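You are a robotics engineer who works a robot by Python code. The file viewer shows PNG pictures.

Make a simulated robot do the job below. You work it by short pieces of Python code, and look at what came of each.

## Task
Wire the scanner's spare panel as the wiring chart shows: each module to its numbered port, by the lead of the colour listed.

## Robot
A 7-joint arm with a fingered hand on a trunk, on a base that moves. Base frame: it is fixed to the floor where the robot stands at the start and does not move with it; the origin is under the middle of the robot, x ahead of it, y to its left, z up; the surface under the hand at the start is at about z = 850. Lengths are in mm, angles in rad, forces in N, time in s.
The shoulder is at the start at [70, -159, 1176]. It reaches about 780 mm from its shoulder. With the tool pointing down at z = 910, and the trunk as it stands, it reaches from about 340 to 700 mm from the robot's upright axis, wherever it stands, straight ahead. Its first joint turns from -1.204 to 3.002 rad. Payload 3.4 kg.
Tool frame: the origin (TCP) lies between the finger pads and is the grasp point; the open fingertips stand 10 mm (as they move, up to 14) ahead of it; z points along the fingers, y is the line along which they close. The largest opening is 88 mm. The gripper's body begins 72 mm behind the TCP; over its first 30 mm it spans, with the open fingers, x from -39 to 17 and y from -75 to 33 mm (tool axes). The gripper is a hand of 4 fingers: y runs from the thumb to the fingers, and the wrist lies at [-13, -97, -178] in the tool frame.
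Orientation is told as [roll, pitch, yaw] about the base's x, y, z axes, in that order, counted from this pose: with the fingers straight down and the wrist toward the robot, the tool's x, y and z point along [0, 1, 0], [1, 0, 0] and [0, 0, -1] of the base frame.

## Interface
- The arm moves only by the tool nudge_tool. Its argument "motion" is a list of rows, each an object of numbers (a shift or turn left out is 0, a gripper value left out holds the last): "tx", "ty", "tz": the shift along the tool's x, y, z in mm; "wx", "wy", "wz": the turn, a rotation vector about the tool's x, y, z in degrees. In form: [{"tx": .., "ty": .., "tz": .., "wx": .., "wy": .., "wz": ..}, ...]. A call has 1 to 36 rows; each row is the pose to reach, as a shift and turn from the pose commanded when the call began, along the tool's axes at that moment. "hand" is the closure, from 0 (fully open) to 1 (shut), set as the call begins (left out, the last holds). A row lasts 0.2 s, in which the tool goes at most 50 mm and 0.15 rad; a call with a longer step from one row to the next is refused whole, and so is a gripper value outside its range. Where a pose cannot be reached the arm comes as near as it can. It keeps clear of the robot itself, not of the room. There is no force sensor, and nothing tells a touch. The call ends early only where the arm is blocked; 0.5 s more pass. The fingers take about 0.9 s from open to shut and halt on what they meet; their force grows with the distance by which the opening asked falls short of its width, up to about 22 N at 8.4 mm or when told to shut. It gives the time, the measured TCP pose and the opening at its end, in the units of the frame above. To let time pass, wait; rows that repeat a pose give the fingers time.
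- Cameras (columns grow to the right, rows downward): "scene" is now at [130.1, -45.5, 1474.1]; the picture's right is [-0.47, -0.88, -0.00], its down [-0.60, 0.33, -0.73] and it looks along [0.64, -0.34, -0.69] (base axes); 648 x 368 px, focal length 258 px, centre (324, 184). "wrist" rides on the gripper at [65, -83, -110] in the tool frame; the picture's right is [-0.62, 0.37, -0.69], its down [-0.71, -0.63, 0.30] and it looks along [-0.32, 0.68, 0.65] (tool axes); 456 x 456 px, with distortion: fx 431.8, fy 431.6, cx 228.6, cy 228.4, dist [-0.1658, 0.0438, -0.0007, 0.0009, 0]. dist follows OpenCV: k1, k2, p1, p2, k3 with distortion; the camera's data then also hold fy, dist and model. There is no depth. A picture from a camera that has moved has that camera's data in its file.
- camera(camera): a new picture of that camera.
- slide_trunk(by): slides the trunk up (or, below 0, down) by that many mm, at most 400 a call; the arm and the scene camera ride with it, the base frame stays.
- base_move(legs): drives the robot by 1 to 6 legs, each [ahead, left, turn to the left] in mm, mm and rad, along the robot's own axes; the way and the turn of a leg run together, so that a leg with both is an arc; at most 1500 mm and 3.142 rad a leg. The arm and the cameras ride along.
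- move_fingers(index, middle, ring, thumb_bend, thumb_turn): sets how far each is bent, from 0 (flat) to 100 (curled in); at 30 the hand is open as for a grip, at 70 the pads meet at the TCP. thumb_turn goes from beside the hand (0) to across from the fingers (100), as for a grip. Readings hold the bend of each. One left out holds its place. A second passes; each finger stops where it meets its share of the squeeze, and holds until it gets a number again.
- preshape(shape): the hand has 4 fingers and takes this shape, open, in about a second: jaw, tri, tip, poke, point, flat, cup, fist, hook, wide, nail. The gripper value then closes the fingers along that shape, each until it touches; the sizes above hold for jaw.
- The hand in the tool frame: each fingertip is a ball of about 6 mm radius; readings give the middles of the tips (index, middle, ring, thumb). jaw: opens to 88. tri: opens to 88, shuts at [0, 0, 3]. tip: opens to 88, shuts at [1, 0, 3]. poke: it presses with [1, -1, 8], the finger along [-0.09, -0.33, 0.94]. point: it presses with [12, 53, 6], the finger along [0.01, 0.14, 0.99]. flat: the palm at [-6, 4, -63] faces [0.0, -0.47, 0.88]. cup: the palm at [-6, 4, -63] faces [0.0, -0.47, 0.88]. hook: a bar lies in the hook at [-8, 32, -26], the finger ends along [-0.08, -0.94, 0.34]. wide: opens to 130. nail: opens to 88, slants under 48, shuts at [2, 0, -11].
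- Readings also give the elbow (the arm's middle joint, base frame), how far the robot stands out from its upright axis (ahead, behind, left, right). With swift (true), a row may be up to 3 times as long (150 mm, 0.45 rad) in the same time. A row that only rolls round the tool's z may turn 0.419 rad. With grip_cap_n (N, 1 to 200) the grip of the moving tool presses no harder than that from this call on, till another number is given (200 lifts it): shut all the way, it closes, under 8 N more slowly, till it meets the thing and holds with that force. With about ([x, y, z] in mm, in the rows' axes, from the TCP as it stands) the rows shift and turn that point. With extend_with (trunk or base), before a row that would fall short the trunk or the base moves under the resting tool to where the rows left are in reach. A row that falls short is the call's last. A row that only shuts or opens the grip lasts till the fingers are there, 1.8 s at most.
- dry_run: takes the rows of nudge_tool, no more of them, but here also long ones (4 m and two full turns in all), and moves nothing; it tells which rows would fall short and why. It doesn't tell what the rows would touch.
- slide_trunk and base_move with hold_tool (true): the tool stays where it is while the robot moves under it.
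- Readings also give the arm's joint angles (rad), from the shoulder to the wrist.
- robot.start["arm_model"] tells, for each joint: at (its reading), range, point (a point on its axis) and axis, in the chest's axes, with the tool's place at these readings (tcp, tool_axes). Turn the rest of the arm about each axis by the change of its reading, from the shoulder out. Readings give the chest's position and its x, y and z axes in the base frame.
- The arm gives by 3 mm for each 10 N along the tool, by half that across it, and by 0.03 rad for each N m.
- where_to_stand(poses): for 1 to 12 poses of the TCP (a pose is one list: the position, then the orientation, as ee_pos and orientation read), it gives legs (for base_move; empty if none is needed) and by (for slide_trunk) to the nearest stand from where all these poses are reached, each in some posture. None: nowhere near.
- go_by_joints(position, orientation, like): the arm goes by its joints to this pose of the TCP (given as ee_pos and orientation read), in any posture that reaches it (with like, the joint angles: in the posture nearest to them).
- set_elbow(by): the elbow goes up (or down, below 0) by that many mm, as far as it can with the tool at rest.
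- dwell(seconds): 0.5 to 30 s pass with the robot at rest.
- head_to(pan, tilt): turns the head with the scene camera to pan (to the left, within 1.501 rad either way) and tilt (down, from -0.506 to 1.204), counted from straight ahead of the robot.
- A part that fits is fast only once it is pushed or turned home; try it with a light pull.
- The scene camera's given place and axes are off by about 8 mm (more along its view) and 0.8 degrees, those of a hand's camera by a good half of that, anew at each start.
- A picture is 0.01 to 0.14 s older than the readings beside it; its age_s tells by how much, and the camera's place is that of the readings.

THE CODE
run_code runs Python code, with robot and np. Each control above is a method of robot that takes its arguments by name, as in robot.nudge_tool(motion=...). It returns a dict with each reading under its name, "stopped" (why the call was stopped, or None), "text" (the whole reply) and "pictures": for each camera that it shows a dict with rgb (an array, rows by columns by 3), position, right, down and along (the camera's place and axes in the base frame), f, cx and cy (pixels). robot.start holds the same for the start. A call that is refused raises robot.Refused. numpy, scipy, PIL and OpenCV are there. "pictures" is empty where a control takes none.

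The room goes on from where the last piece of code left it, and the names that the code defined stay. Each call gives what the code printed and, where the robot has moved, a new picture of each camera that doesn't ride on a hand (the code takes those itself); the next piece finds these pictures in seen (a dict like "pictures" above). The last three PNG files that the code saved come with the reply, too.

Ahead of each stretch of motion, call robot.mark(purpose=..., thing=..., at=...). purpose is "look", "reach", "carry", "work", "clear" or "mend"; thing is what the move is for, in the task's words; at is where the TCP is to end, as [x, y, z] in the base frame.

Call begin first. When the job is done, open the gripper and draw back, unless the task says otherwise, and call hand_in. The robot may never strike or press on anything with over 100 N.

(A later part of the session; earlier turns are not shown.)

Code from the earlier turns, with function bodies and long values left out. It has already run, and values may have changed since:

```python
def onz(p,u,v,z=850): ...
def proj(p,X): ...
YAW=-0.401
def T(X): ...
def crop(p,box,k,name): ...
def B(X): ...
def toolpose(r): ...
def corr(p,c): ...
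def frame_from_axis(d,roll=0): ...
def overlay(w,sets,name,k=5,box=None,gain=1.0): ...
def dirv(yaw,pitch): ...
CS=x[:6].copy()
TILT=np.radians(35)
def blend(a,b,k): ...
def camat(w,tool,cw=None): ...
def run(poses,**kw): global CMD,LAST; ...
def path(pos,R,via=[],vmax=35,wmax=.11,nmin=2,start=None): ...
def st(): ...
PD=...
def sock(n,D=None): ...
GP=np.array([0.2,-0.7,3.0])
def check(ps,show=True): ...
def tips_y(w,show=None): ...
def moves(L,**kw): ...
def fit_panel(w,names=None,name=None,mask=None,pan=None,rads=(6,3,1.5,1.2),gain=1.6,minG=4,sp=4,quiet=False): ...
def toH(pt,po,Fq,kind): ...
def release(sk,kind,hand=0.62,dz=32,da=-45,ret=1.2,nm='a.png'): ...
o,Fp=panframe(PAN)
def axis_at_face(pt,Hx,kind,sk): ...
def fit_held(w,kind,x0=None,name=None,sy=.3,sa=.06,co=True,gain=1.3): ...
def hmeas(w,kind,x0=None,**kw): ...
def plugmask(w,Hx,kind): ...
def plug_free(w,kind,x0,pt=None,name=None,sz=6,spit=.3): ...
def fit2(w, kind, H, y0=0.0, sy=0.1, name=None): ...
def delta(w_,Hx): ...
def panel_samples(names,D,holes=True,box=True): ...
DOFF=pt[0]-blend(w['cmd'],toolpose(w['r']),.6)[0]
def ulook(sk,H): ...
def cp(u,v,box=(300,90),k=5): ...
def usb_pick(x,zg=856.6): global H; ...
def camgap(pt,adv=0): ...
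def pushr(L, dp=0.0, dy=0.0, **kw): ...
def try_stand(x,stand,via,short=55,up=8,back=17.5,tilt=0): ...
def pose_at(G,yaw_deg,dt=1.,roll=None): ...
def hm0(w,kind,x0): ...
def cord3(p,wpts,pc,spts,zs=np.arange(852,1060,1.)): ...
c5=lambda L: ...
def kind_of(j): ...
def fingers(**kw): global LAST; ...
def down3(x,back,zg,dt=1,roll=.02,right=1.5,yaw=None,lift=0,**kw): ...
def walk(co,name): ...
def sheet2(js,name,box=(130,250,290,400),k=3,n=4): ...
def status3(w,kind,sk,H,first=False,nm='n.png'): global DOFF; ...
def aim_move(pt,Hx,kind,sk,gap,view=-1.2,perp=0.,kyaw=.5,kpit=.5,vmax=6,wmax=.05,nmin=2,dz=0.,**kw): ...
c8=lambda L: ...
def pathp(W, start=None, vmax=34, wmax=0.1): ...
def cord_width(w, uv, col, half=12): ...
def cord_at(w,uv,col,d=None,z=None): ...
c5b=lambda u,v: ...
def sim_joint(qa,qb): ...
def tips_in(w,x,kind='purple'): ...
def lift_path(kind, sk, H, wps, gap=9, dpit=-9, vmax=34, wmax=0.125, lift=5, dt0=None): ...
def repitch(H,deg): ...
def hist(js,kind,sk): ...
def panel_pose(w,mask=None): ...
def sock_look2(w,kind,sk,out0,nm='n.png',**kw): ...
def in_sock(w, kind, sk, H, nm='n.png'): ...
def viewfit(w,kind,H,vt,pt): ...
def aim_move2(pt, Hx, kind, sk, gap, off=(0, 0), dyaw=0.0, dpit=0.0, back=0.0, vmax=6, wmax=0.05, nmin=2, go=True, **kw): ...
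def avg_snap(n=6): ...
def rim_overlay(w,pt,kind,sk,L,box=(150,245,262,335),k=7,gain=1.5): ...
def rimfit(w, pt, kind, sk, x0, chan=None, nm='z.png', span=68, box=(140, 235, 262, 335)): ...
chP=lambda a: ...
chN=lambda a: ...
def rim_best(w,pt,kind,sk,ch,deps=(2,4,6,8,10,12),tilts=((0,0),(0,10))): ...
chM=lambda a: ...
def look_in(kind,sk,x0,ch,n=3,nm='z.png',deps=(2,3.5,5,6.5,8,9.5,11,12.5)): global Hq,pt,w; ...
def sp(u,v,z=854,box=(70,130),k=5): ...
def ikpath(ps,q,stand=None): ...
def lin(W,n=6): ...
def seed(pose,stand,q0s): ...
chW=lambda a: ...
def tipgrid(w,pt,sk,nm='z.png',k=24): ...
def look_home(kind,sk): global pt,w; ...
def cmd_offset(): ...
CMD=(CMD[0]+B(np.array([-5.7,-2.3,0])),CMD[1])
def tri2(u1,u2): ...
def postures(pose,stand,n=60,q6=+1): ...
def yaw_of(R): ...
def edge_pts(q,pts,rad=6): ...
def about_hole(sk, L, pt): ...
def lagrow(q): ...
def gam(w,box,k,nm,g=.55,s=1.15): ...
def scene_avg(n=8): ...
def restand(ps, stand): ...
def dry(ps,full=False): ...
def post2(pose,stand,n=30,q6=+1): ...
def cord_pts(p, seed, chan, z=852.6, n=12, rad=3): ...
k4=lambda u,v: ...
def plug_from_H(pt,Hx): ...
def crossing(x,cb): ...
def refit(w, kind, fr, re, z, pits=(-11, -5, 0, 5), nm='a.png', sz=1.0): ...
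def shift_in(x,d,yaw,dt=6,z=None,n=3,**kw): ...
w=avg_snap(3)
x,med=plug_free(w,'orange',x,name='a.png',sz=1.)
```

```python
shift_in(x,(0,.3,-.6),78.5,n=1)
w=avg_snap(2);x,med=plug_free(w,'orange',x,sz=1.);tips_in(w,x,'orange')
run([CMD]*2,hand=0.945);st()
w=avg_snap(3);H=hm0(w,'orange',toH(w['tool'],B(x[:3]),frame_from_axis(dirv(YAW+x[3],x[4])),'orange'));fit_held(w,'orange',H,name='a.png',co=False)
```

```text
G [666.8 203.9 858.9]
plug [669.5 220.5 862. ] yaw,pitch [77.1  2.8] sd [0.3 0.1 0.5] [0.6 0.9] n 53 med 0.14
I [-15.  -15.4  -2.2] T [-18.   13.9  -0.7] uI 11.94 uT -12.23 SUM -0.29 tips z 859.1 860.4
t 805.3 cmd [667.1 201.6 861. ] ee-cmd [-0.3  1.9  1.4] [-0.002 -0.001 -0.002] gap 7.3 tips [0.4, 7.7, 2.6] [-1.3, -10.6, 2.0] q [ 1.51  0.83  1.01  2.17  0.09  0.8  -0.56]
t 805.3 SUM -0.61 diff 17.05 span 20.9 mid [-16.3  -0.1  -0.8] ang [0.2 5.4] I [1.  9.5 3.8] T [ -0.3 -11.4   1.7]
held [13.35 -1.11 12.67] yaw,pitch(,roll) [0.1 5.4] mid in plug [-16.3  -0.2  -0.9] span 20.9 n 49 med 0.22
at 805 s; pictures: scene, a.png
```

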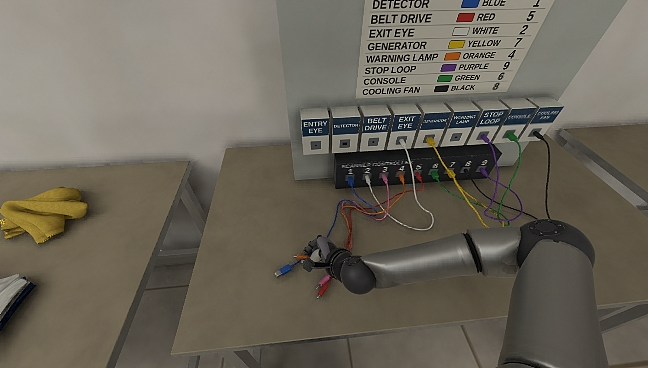

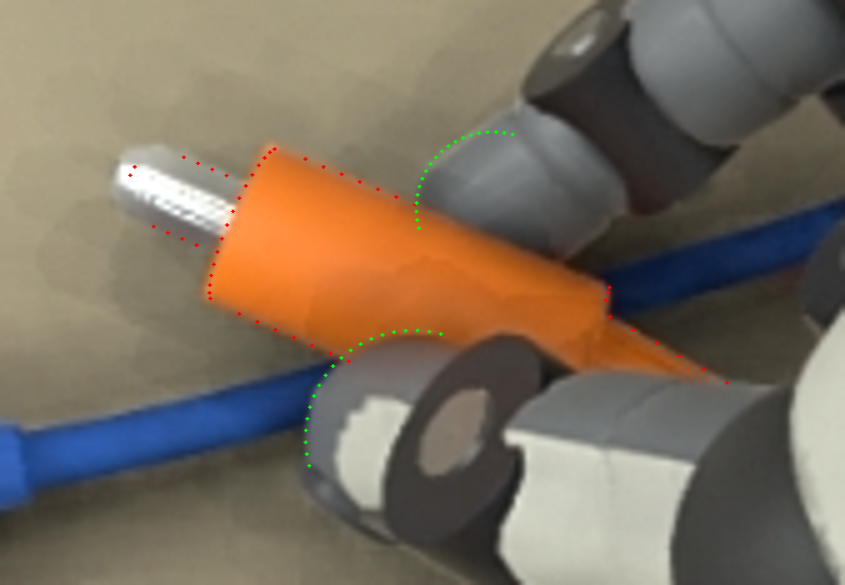

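```python
ps,Hc=lift_path('orange','m6',H,[(690,160,930,70),(750,20,1040,32),(778,-150,1088,6),(805,-265,1066,0)],gap=10,dpit=-7)
ext=[(ps[-1][0]+Fp@[28,3,0],ps[-1][1])]
if check(ps+ext):
    robot.mark(purpose='carry',thing='orange lead plug to WARNING LAMP',at=ps[-1][0].tolist())
    run(ps);st();w=avg_snap(3);crop(w,(0,0,456,456),2,'a.png')
    H,pt,est,H2=status3(w,'orange','m6',Hc,first=True)
```

```text
end [ 870.1 -248.1 1032.1] yaw 0.1 dt -1.6
24 rows; every row is in reach | model end q [ 1.84  0.81  1.08  0.94  1.13  1.07 -1.05] margin 0.22
t 811.3 cmd [ 868.3 -248.9 1034.5] ee-cmd [-3.2  0.6  0. ] [-0.     0.004 -0.001] gap 8.4 tips [0.6, 9.4, 2.6] [-0.2, -9.0, 2.6] q [ 1.93  0.94  1.05  1.18  1.05  1.14 -0.96]
t 811.3 SUM -2.17 span 20.0 back 17.1 Iy 9.9 Ty -10.0 | lag [-2.4  1.   0.4] panel (235, 0.07)
  held: depth -12.1 view 4.41 perp 0.09 [4.9 5.2]  fit2: depth -12.1 view 4.36 perp 0.13 [4.9 5.3] rb 6.06 med 0.13 -> view 5.66 (5.09 6.23)
  mid vs axis [-37.9  -0.   -0.6] in hand [-5.1 -6.7] cam [-40.  81. 132.]
at 811 s; pictures: scene, a.png, n.png
```

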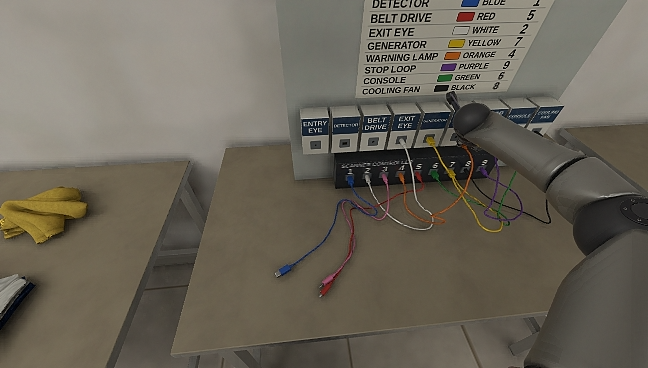

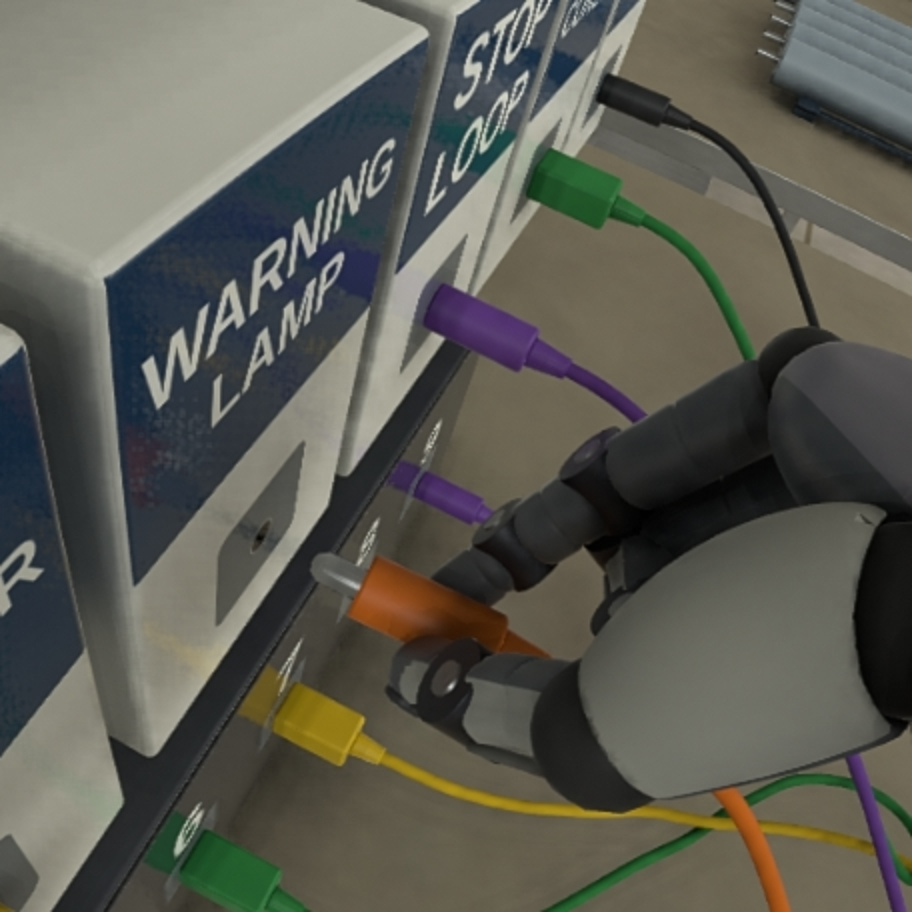

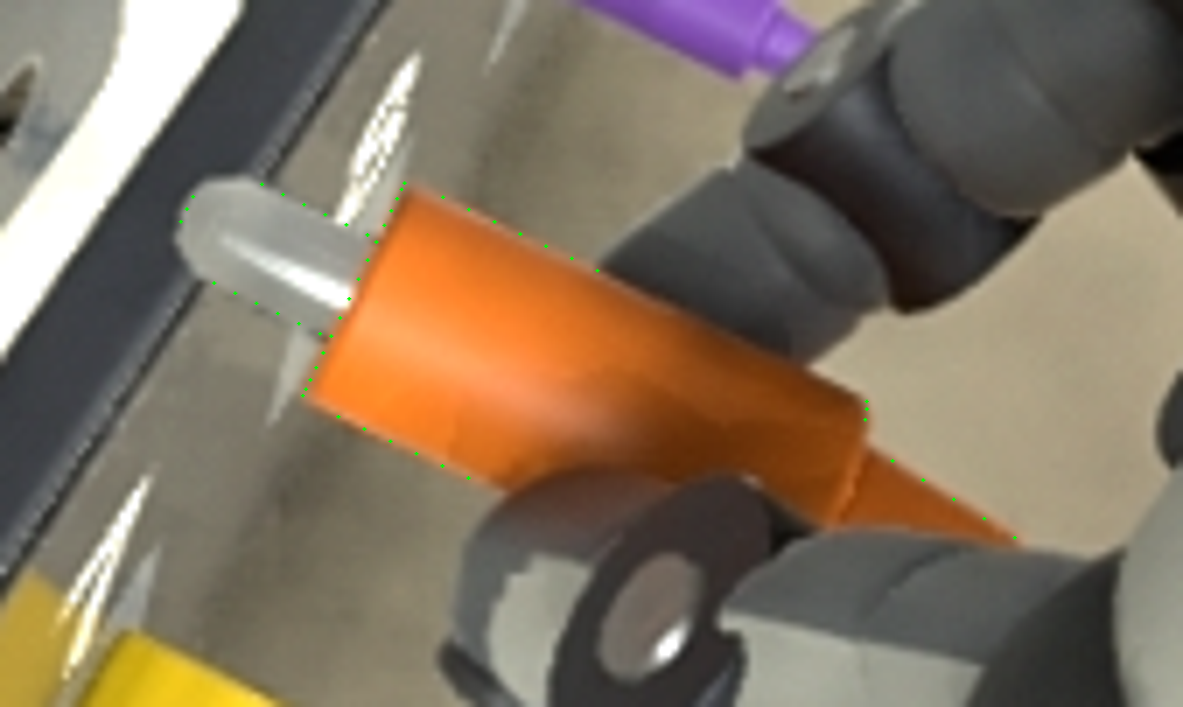

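```python
robot.mark(purpose='work',thing='orange lead plug into WARNING LAMP',at=B([896,-248,1032]).tolist())
aim_move2(pt,H2,'orange','m6',1.3,off=(-.3,-.6),dyaw=-4.5,dpit=-4.5);st()
w=avg_snap(3);H,pt,est,H2=status3(w,'orange','m6',H);tipgrid(w,pt,'m6')
```

```text
5 rows, tip shift [10.8 -2.5 -4.4] tcp [ 878.9 -249.2 1032.3]
t 812.9 cmd [ 878.9 -249.2 1032.3] ee-cmd [-2.8  0.9  2.4] [ 0.002  0.001 -0.006] gap 8.4 tips [0.6, 9.4, 2.6] [-0.2, -9.0, 2.6] q [ 1.88  0.8   1.07  0.96  1.15  1.22 -1.03]
t 812.9 SUM -1.92 span 20.0 back 16.8 Iy 9.9 Ty -10.0 | lag [-1.8  0.1  1.6] panel (211, 0.23)
  held: depth -0.9 view -2.15 perp 1.40 [-1.2 -1.3]  fit2: depth -0.9 view -1.36 perp 1.40 [-1. -1.] rb 5.88 med 0.13 -> view -0.60 (-0.50 -0.70)
  mid vs axis [-26.8  -1.4  -1.7] in hand [-3.7 -4.8] cam [-11.  79. 131.]
at 813 s; pictures: scene, n.png, z.png
```

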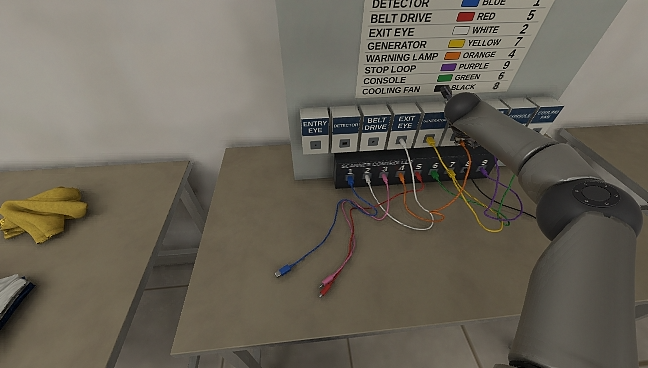

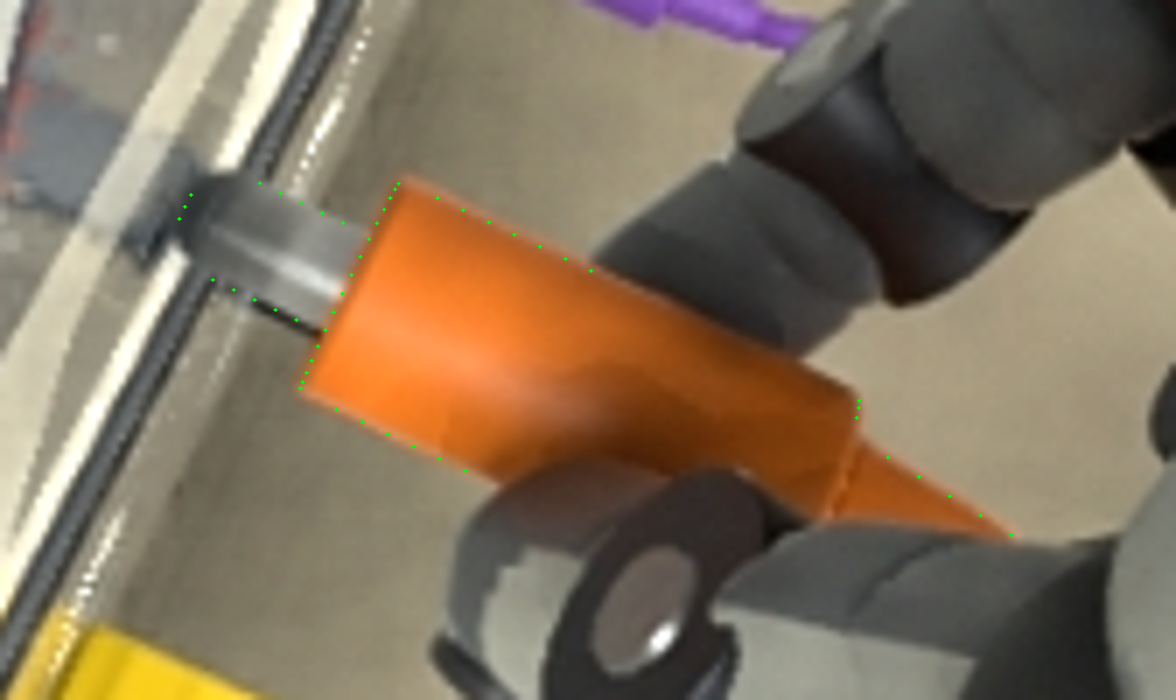

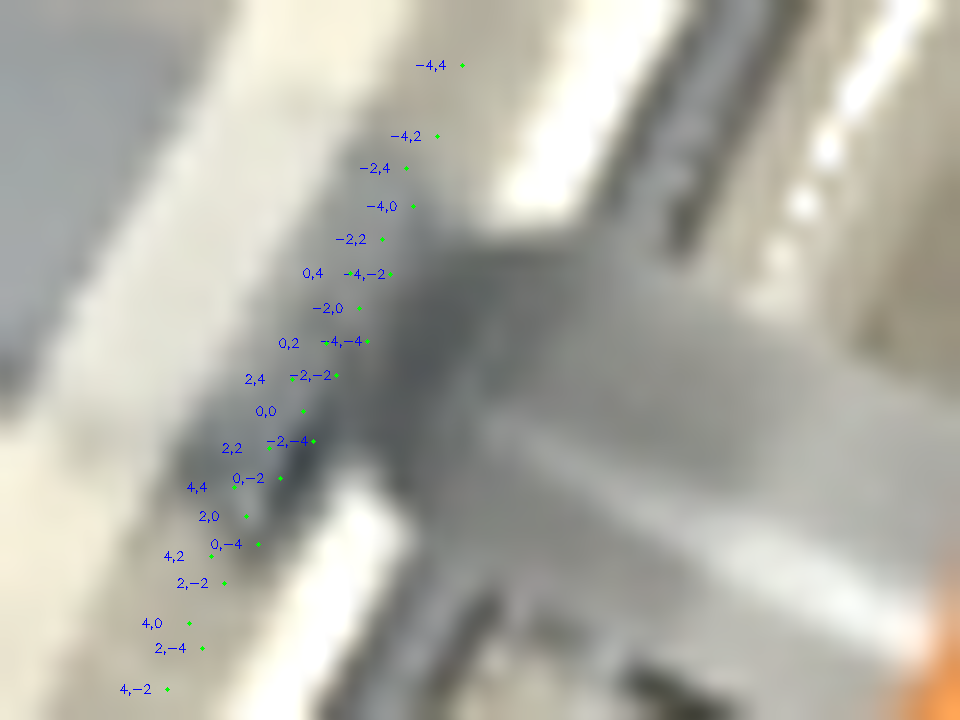

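```python
ps=aim_move2(pt,H2,'orange','m6',0.6,off=(.4,0),dyaw=1.5,dpit=2.2,go=False)
c1,R1=ps[-1];ps+=[(c1+Fp@[2,0,0],R1),(c1+Fp@[4.5,.2,0],R1)]
run(ps);st()
w=avg_snap(3);H,pt,est,H2=status3(w,'orange','m6',H);gam(w,(150,255,290,365),8,'z.png',g=.7)
```

```text
3 rows, tip shift [0.3 2.3 0.4] tcp [ 879.1 -247.6 1031.6]
t 814.6 cmd [ 883.6 -247.4 1031.6] ee-cmd [-3.9 -1.   2.7] [-0.001  0.003 -0.007] gap 9.0 tips [0.6, 9.4, 2.6] [-0.2, -9.0, 2.6] q [ 1.88  0.82  1.06  1.    1.12  1.17 -1.  ]
t 814.6 SUM -2.18 span 20.1 back 16.3 Iy 9.9 Ty -10.2 | lag [-2.9 -3.6  1.7] panel (162, 0.37)
  held: depth 1.6 view -1.32 perp 3.42 [-0.2  3.4]  fit2: depth 1.6 view -0.66 perp 3.39 [-0.2  3.4] rb 6.02 med 0.25 -> view 0.26 (-0.43 0.95)
  mid vs axis [-23.7  -3.1  -2.1] in hand [-3.3 -7.2] cam [-15.  77. 131.]
at 815 s; pictures: scene, n.png, z.png
```

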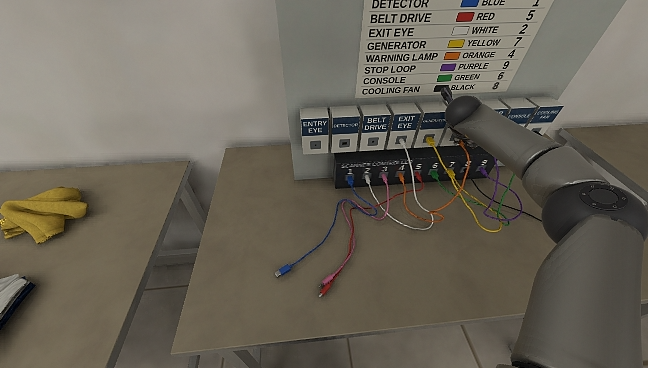

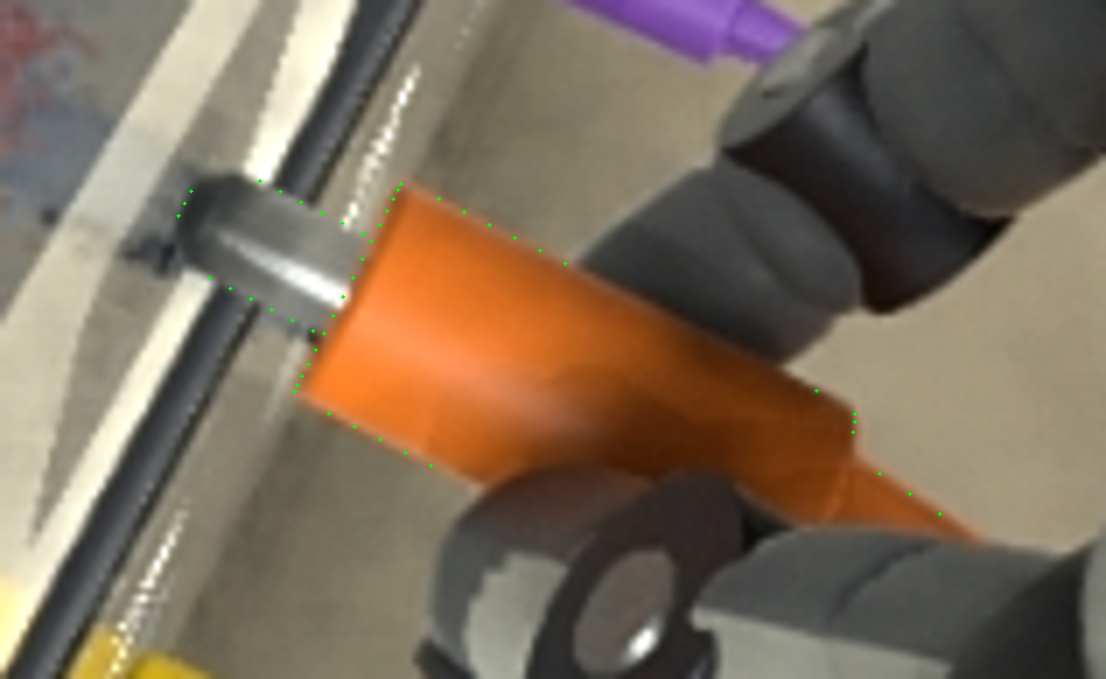

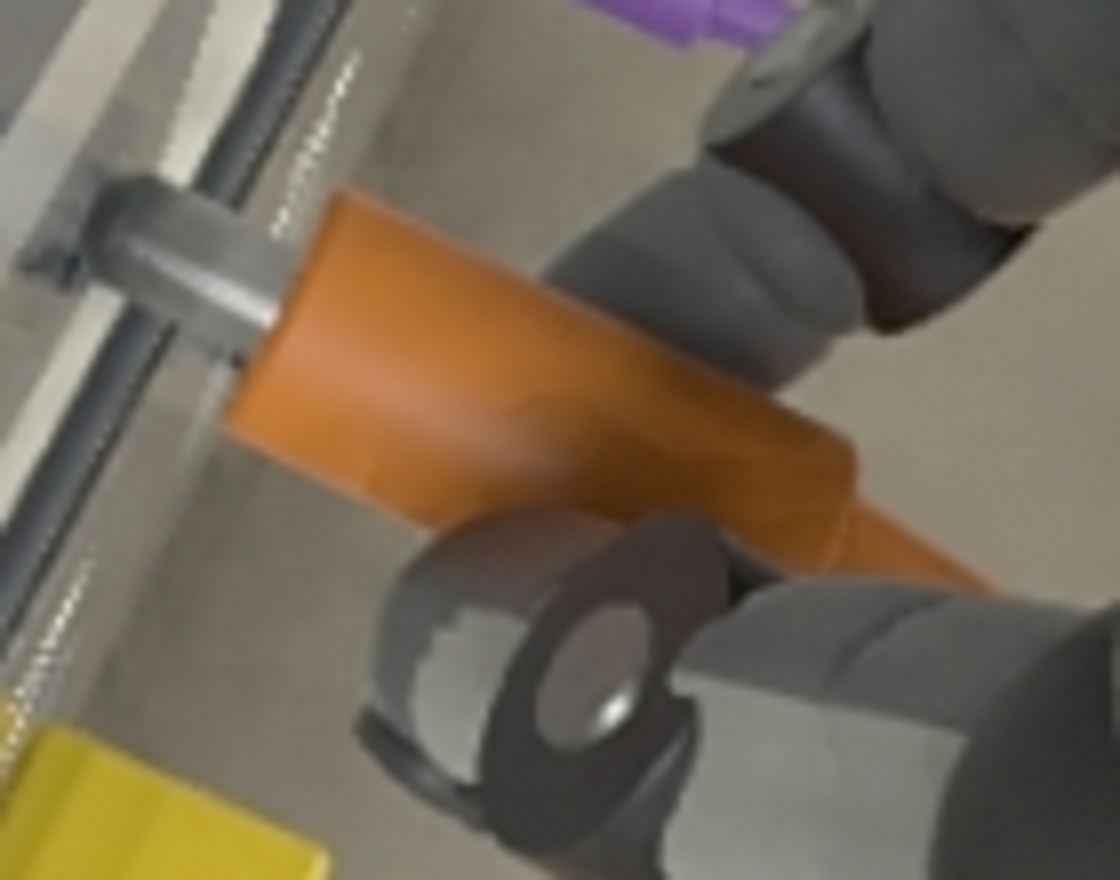

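```python
def panel_multi(w,mask,R=(-1.5,0,1.5),names=None):
    keep=w['tool'];t0=blend(w['cmd'],toolpose(w['r']),.8);res=[]
    for db in R:
        for da in R:
            w['tool']=(t0[0]+DOFF+Fp@[da,db,0],keep[1]);pt=fit_panel(w,mask=mask,rads=(2.5,1.5,1.2),minG=3,sp=2,quiet=True,names=names);res.append((w['pn'][0]*(1-w['pn'][1]),w['pn'],pt))
    w['tool']=keep;res.sort(key=lambda r:-r[0])
    for r in res[:4]:print(r[1],(Fp.T@(r[2][0]-w['cmd'][0])).round(1),end='; ')
    print();w['ptool']=res[0][2];w['pn']=res[0][1];return res[0][2]
w=avg_snap(6);pt=panel_multi(w,plugmask(w,H,'orange'))
print(axis_at_face(pt,H2,'orange','m6'));tipgrid(w,pt,'m6')
p=camat(w,pt);S=panel_samples(['m6','m7','m8'],PD);uv=proj(p,o+np.array([q[0] for q in S])@Fp.T);overlay(w,[(uv,(255,0,0))],'a.png',4,box=(90,60,330,380),gain=1.3)
```

```text
(213, 0.13) [-4.6 -0.1  2.6]; (213, 0.16) [-4.7  0.1  2.8]; (211, 0.17) [-4.7 -0.   2.7]; (164, 0.37) [-3.  -4.2  2.2]; 
(np.float64(-0.20349314786431272), np.float64(1.9692936695610852), np.float64(0.8796263287923064), array([-0.145,  3.335]), array([-16.673,  80.792, 131.749]))
at 815 s; pictures: z.png, a.png
```

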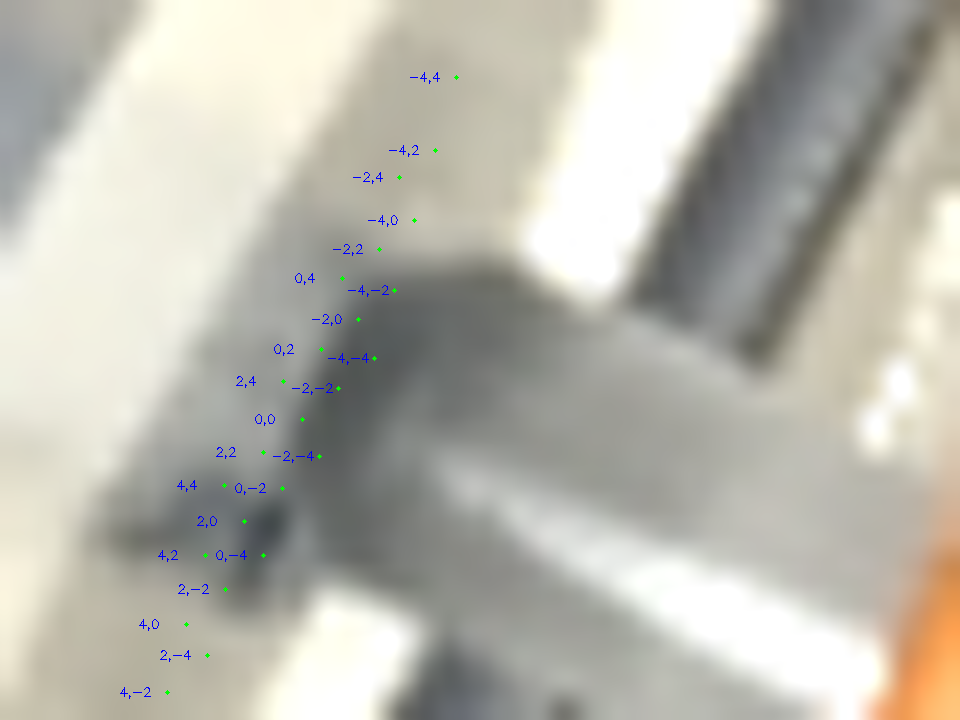

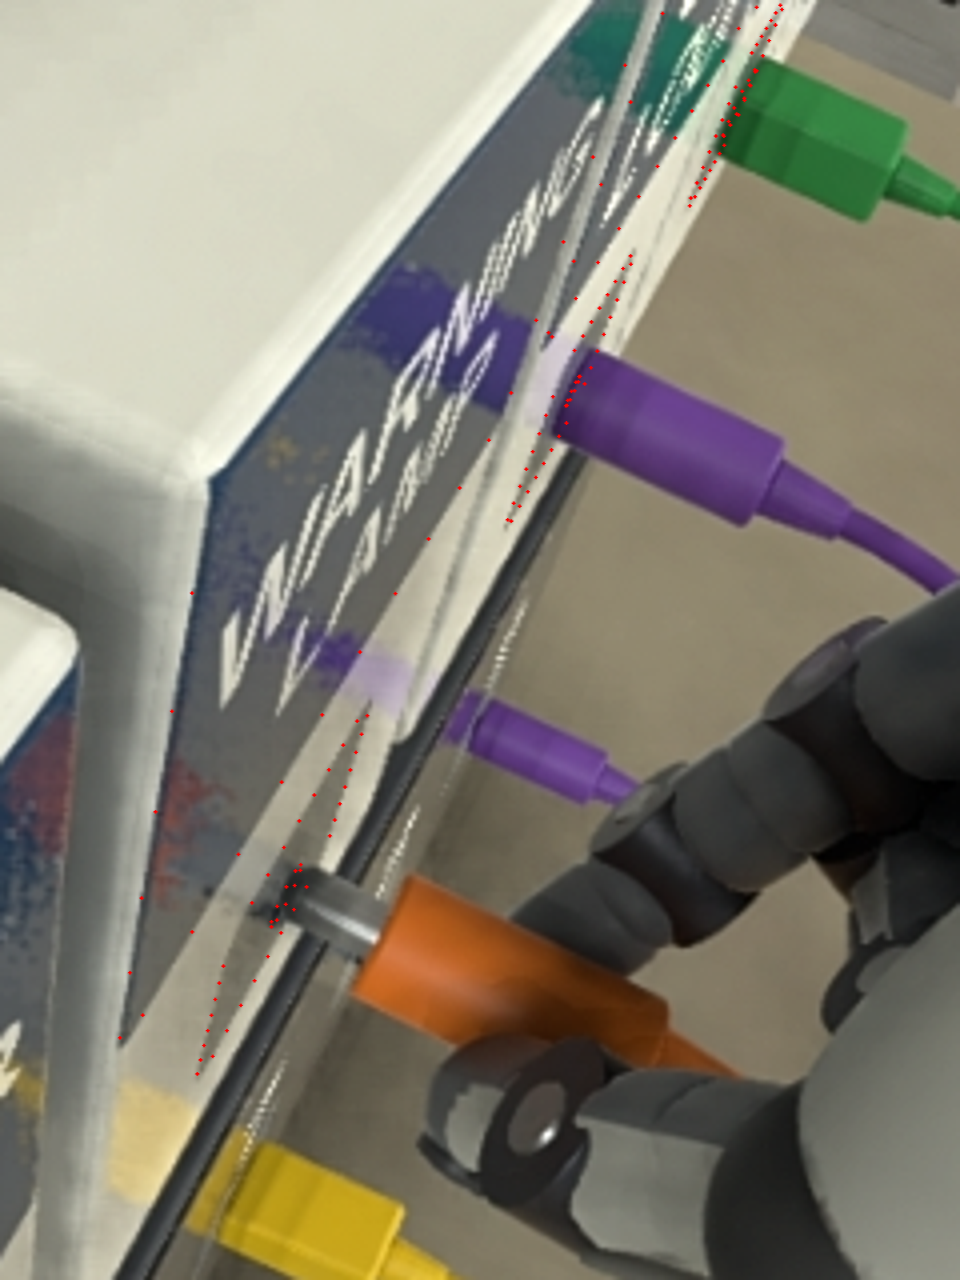

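```python
DOFF=pt[0]-blend(w['cmd'],toolpose(w['r']),.8)[0]
moves([(-3.8,0,-.6),(-3.8,-.1,-2.1),(-1,-.1,-2.1),(2,0,-2.1)]);st()
def status4(kind,sk,n=4):
    global w,H,H2,pt
    w=avg_snap(n);H,uI,uT,e,a,b=hmeas(w,kind,H);pt=panel_multi(w,plugmask(w,H,kind))
    x_,sd,e2,med=fit2(w,kind,H,name='n.png');H2=x_[:5];r1=axis_at_face(pt,H,kind,sk);r2=axis_at_face(pt,H2,kind,sk)
    print('t',w['r']['t'],'SUM %.2f span %.1f back %.1f'%(uI+uT,a[1]-b[1],-e[0]),'I',a.round(1),'T',b.round(1),'| lag',(Fp.T@(pt[0]-w['cmd'][0])).round(1))
    print('  held: depth %.1f view %.2f perp %.2f'%r1[:3],r1[3].round(1),' fit2: depth %.1f view %.2f perp %.2f'%r2[:3],r2[3].round(1),'rb %.2f med %.2f'%(x_[5],med))
    print('  mid vs axis',(Fp.T@(pt[0]+pt[1]@(a+b)/2-o)-sock(sk)).round(1),'in hand',np.degrees([H[3],H[4]-TILT]).round(1),'cam',r1[4].round())
status4('orange','m6')
```

```text
t 816.1 cmd [ 885.6 -247.4 1029.5] ee-cmd [-3.8 -0.5  2. ] [-0.002 -0.001 -0.009] gap 9.5 tips [0.6, 9.4, 2.6] [0.1, -10.1, 1.7] q [ 1.87  0.82  1.06  0.99  1.13  1.16 -1.  ]
(202, 0.17) [-4.4  0.1  2.7]; (202, 0.17) [-4.4  0.2  2.8]; (202, 0.18) [-4.4  0.1  2.6]; (152, 0.4) [-2.4 -1.8 -2.8]; 
t 816.1 SUM -2.19 span 20.9 back 16.0 I [ 0.7 10.3  3.6] T [ -0.3 -10.5   1.7] | lag [-4.4  0.1  2.7]
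  held: depth 2.2 view -1.07 perp -0.07 [-2.3  1.4]  fit2: depth 2.2 view -0.92 perp -0.21 [-2.1  1.2] rb 5.90 med 0.10
  mid vs axis [-22.9   0.6  -3.3] in hand [-1.2 -5.2] cam [-15.  81. 130.]
at 816 s; pictures: scene, n.png
```

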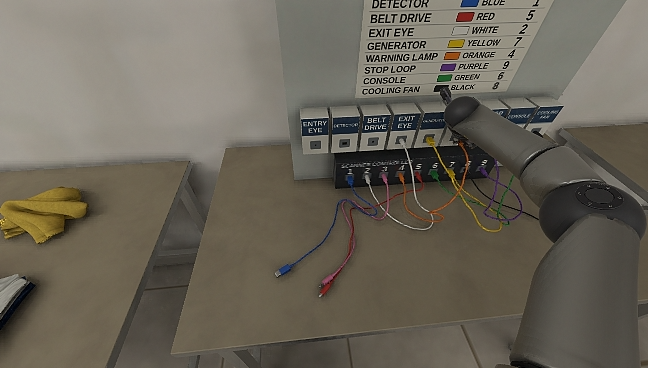

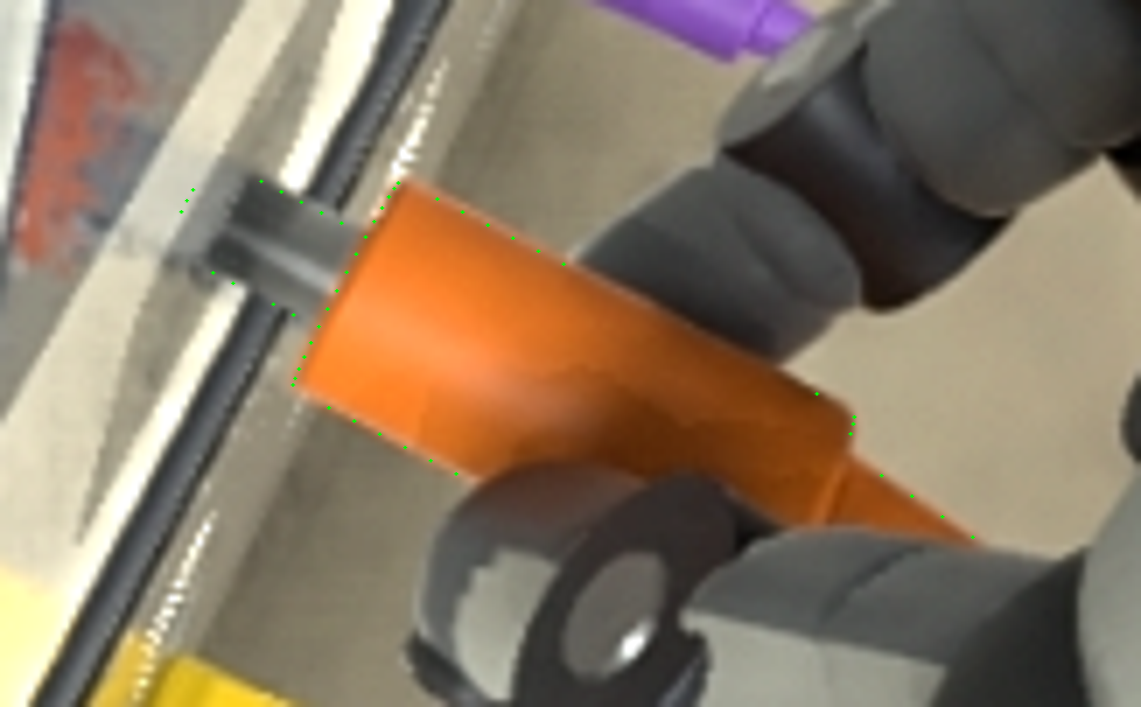

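```python
pushr([(2,-.3,.3),(4,-.3,.6),(6,0,.7),(8,.4,.7)],dp=3,dy=2.5);st()
status4('orange','m6')
```

```text
t 817.5 cmd [ 893.6 -247.  1030.2] ee-cmd [-7.3 -1.8  4.1] [-0.007  0.004 -0.008] gap 7.4 tips [-1.0, 9.4, 4.5] [-1.9, -9.6, 1.8] q [ 1.87  0.84  1.06  1.01  1.1   1.09 -1.  ]
(212, 0.12) [-7.2 -1.9  4.1]; (213, 0.16) [-7.2 -1.9  4.1]; (211, 0.16) [-7.2 -2.   4. ]; (157, 0.39) [-4.8 -5.9  0.4]; 
t 817.5 SUM -2.23 span 20.3 back 13.9 I [ 0.6 10.3  3.6] T [ -1.6 -10.    0.7] | lag [-7.2 -1.9  4.1]
  held: depth 4.6 view 0.14 perp 0.32 [ 3.8 -1.3]  fit2: depth 4.6 view 0.69 perp 0.31 [ 4.3 -0.6] rb 5.97 med 0.12
  mid vs axis [-18.4  -1.3  -1.1] in hand [-4.6  0.5] cam [-19.  80. 132.]
at 818 s; pictures: scene, n.png
```

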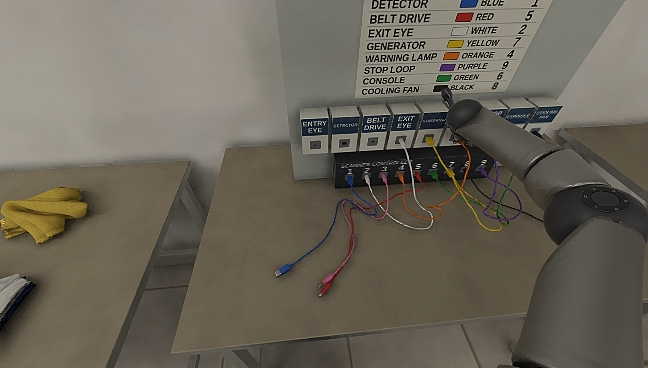

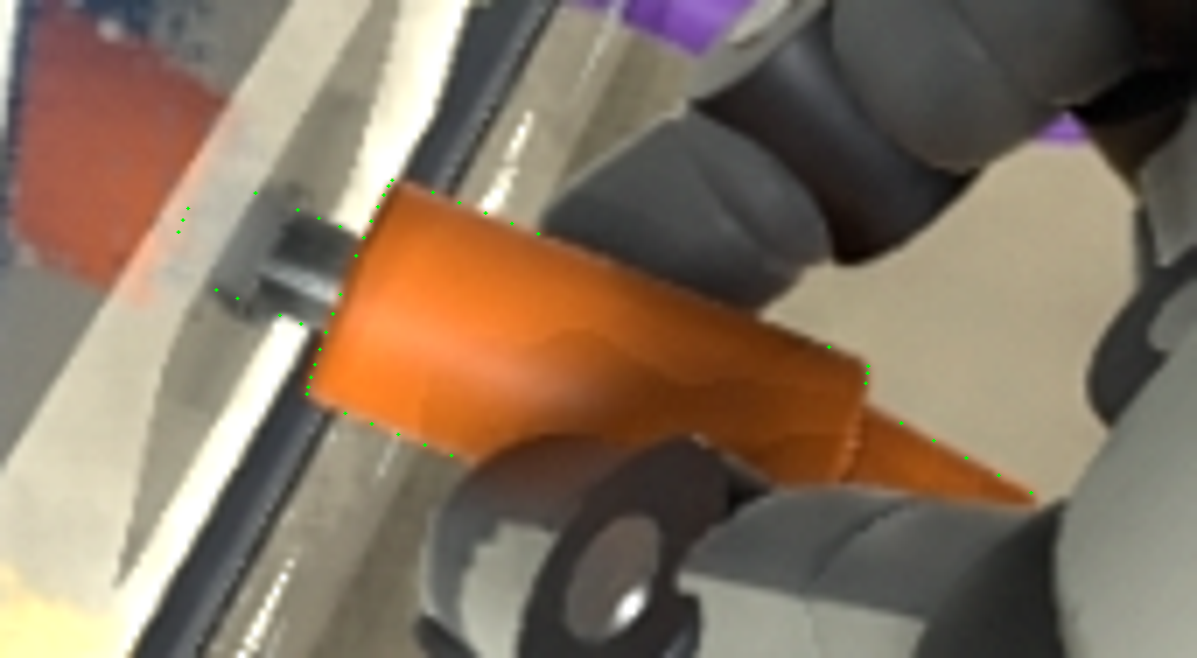

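```python
pushr([(0,1.5,-.4),(1.3,2.6,-.8),(2.6,3.2,-1),(4,3.6,-1.2)],hand=0.975);st()
status4('orange','m6')
```

```text
t 818.7 cmd [ 897.6 -243.4 1029. ] ee-cmd [-7.8 -1.5  2.7] [-0.008  0.002 -0.009] gap 7.1 tips [-1.0, 9.4, 4.5] [0.7, -8.7, 2.2] q [ 1.86  0.82  1.06  1.    1.1   1.09 -0.99]
(207, 0.18) [-7.2 -2.1  3.5]; (207, 0.18) [-7.2 -2.   3.6]; (206, 0.18) [-7.2 -2.2  3.5]; (156, 0.35) [-5.8 -2.6  4.8]; 
t 818.7 SUM -3.07 span 18.5 back 15.5 I [ 0.6 10.3  3.6] T [-0.3 -8.2  1.6] | lag [-7.2 -2.1  3.5]
  held: depth 10.6 view 0.93 perp -0.25 [-0.4  5.6]  fit2: depth 10.6 view 1.71 perp -0.23 [-0.2  5.4] rb 5.90 med 0.13
  mid vs axis [-13.7   1.2  -2.9] in hand [-0.6 -6.6] cam [-16.  83. 130.]
at 819 s; pictures: scene, n.png
```

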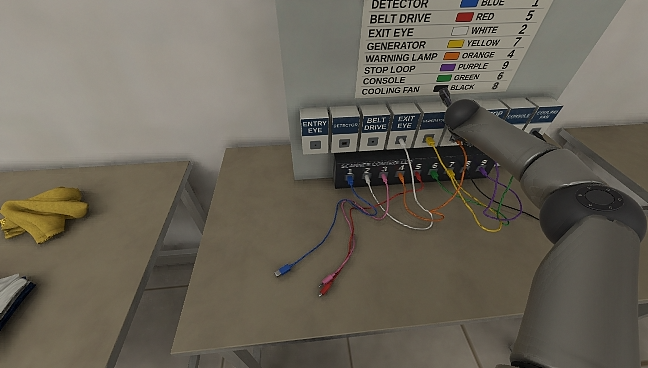

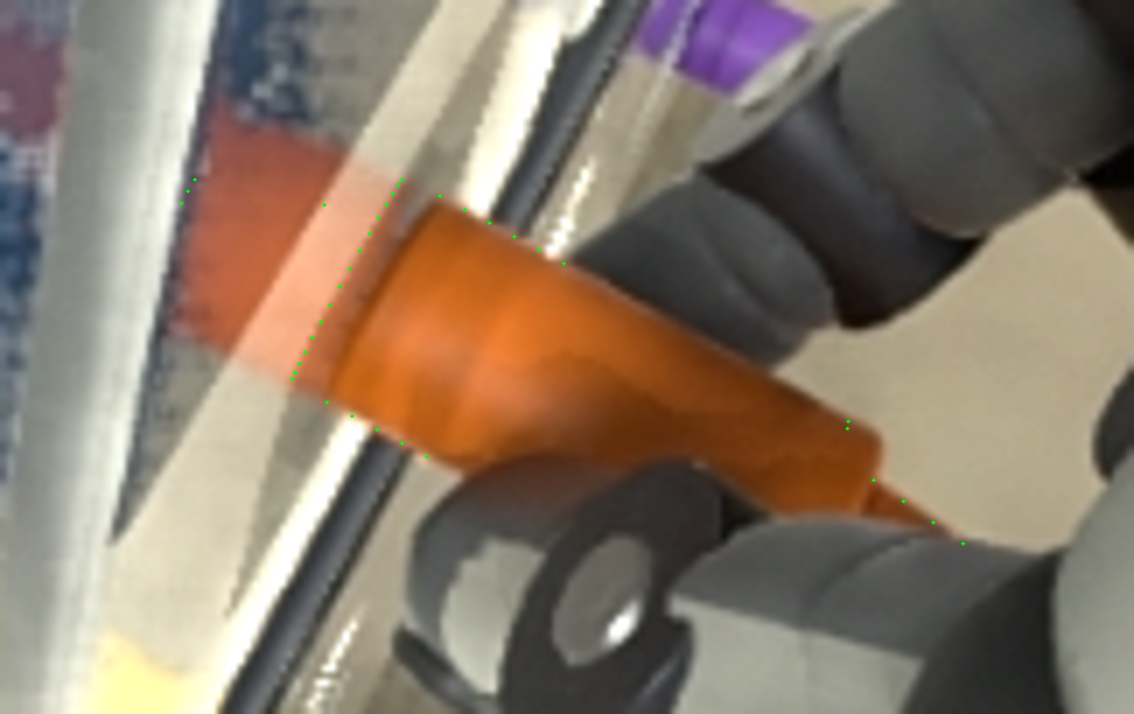

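```python
pushr([(0,-1,.8),(0,-2,1.6)],hand=0.955);st()
w=avg_snap(4);gam(w,(150,255,290,365),8,'z.png',g=.7);a,b=tips_y(w);print(a.round(1),b.round(1))
```

```text
t 819.4 cmd [ 897.6 -245.4 1030.6] ee-cmd [-6.7 -0.6  3.1] [-0.004  0.002 -0.007] gap 7.1 tips [-0.6, 10.9, 3.4] [0.7, -8.7, 2.2] q [ 1.86  0.82  1.06  0.98  1.11  1.09 -1.  ]
[ 0.8 10.8  3.6] [-0.3 -9.1  1.6]
at 819 s; pictures: scene, z.png
```

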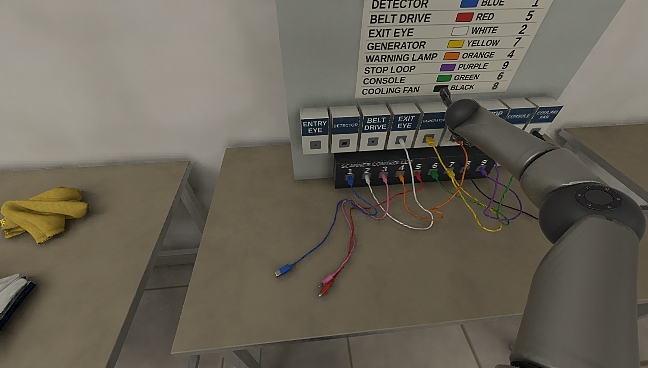

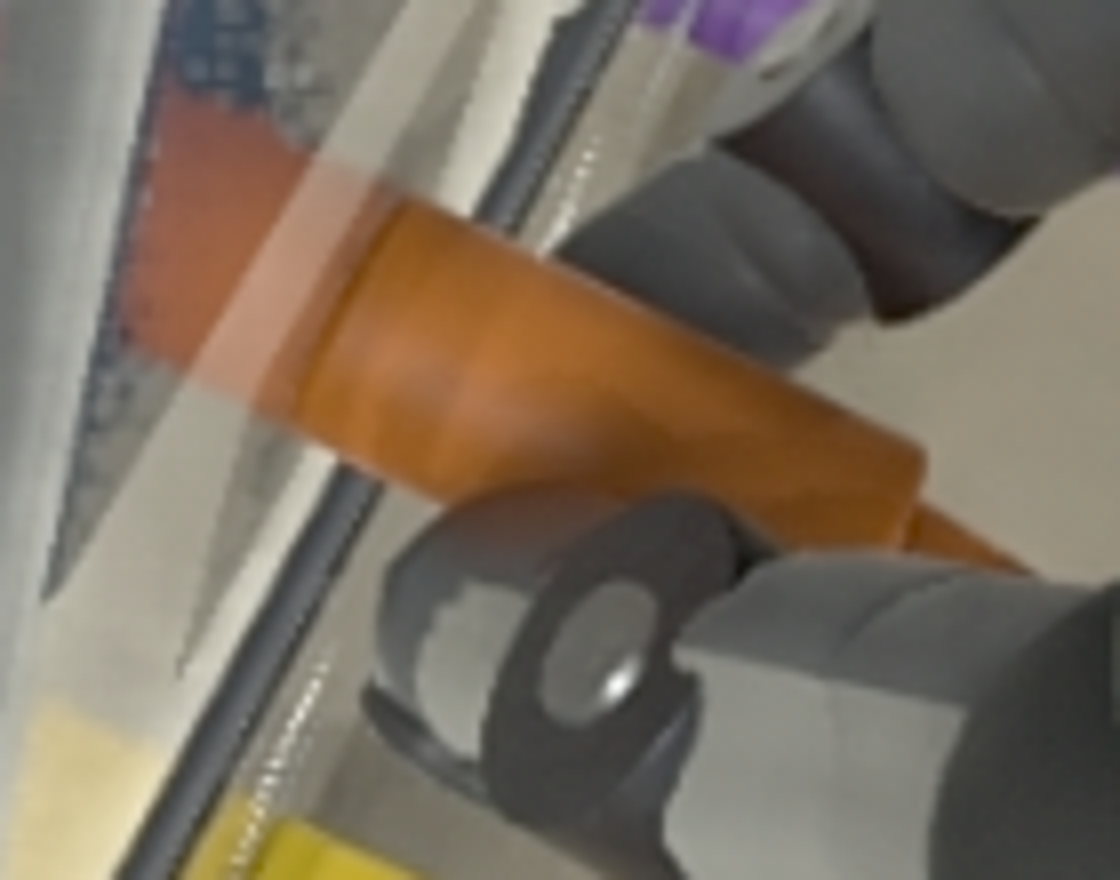

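```python
moves([(-4,-.8,.8),(-8.3,-1.6,1.6)]);st()
w=avg_snap(4);gam(w,(150,255,290,365),8,'z.png',g=.7);a,b=tips_y(w);print(a.round(1),b.round(1))
```

```text
t 820.2 cmd [ 889.3 -247.  1032.2] ee-cmd [-1.3  1.3  0.2] [-0.005  0.004 -0.001] gap 7.0 tips [0.1, 9.5, 4.3] [2.3, -9.3, 1.7] q [ 1.88  0.85  1.05  1.04  1.09  1.1  -0.98]
[ 0.6 10.4  3.6] [ 0.8 -8.6  2.4]
at 820 s; pictures: scene, z.png
```

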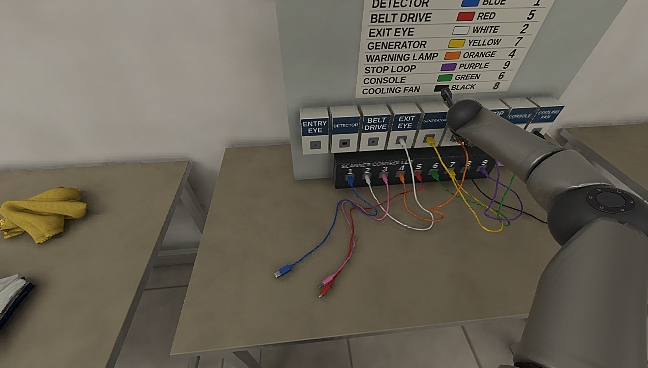

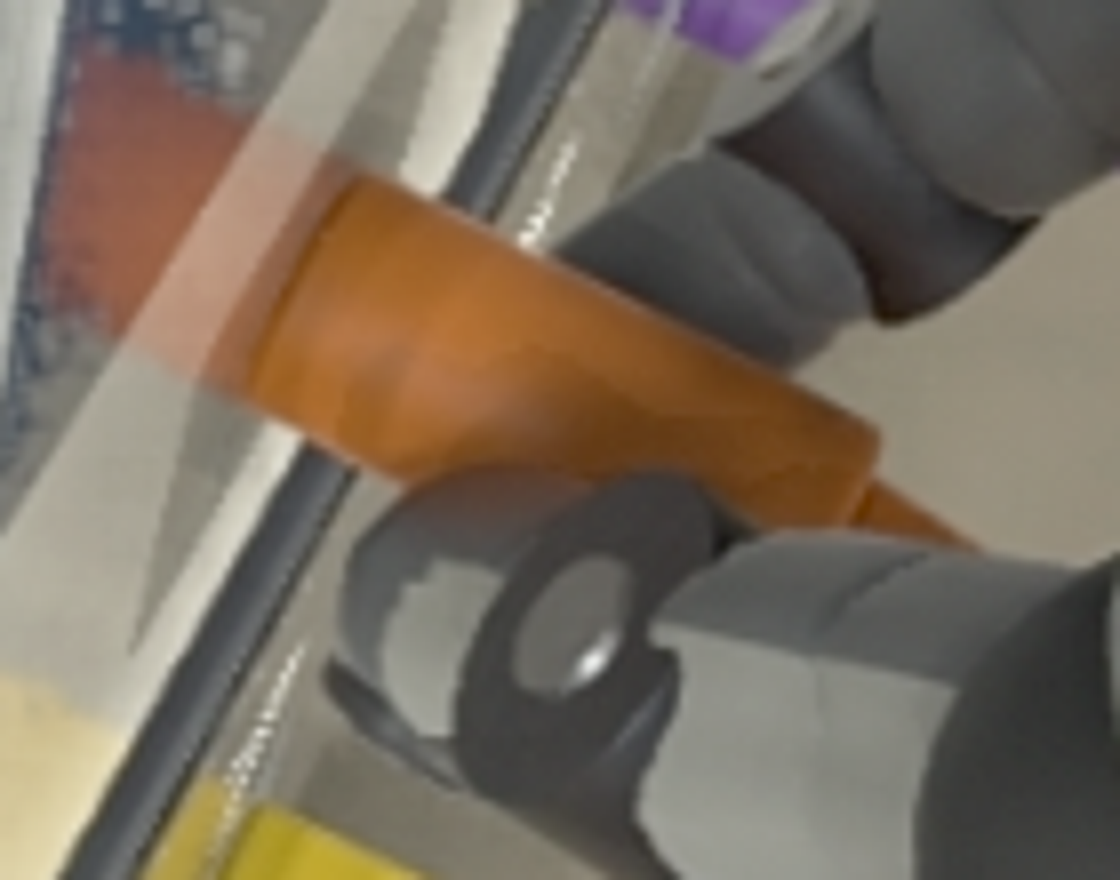

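```python
w,pt=release('m6','orange',hand=0.72,ret=.5)
sp_=scene_avg(8);pc=corr(sp_,CS);gam(sp_,(260,150,470,310),7,'s.png',g=.8,s=1.3)
```

```text
t 822.9 cmd [ 844.8 -247.  1064.2] ee-cmd [-1.1  1.1  4.3] [-0.005 -0.001 -0.001] gap 24.5 tips [-0.4, 20.0, 4.2] [0.9, -18.6, 1.8] q [ 2.01  1.04  1.09  1.33  1.01  1.24 -0.96]
panel m6 m9 tool corr [-2.14  0.69  1.26] [-0.004 -0.002 -0.002] sd [0.12 0.13 0.29] n,med (215, 0.07)
socketed out 0.8 axis left,up [-5.8 -7.6] sd [0.8 1.6] off [ 0.12 -0.27] 64 0.15
at 823 s; pictures: scene, a.png, s.png
```

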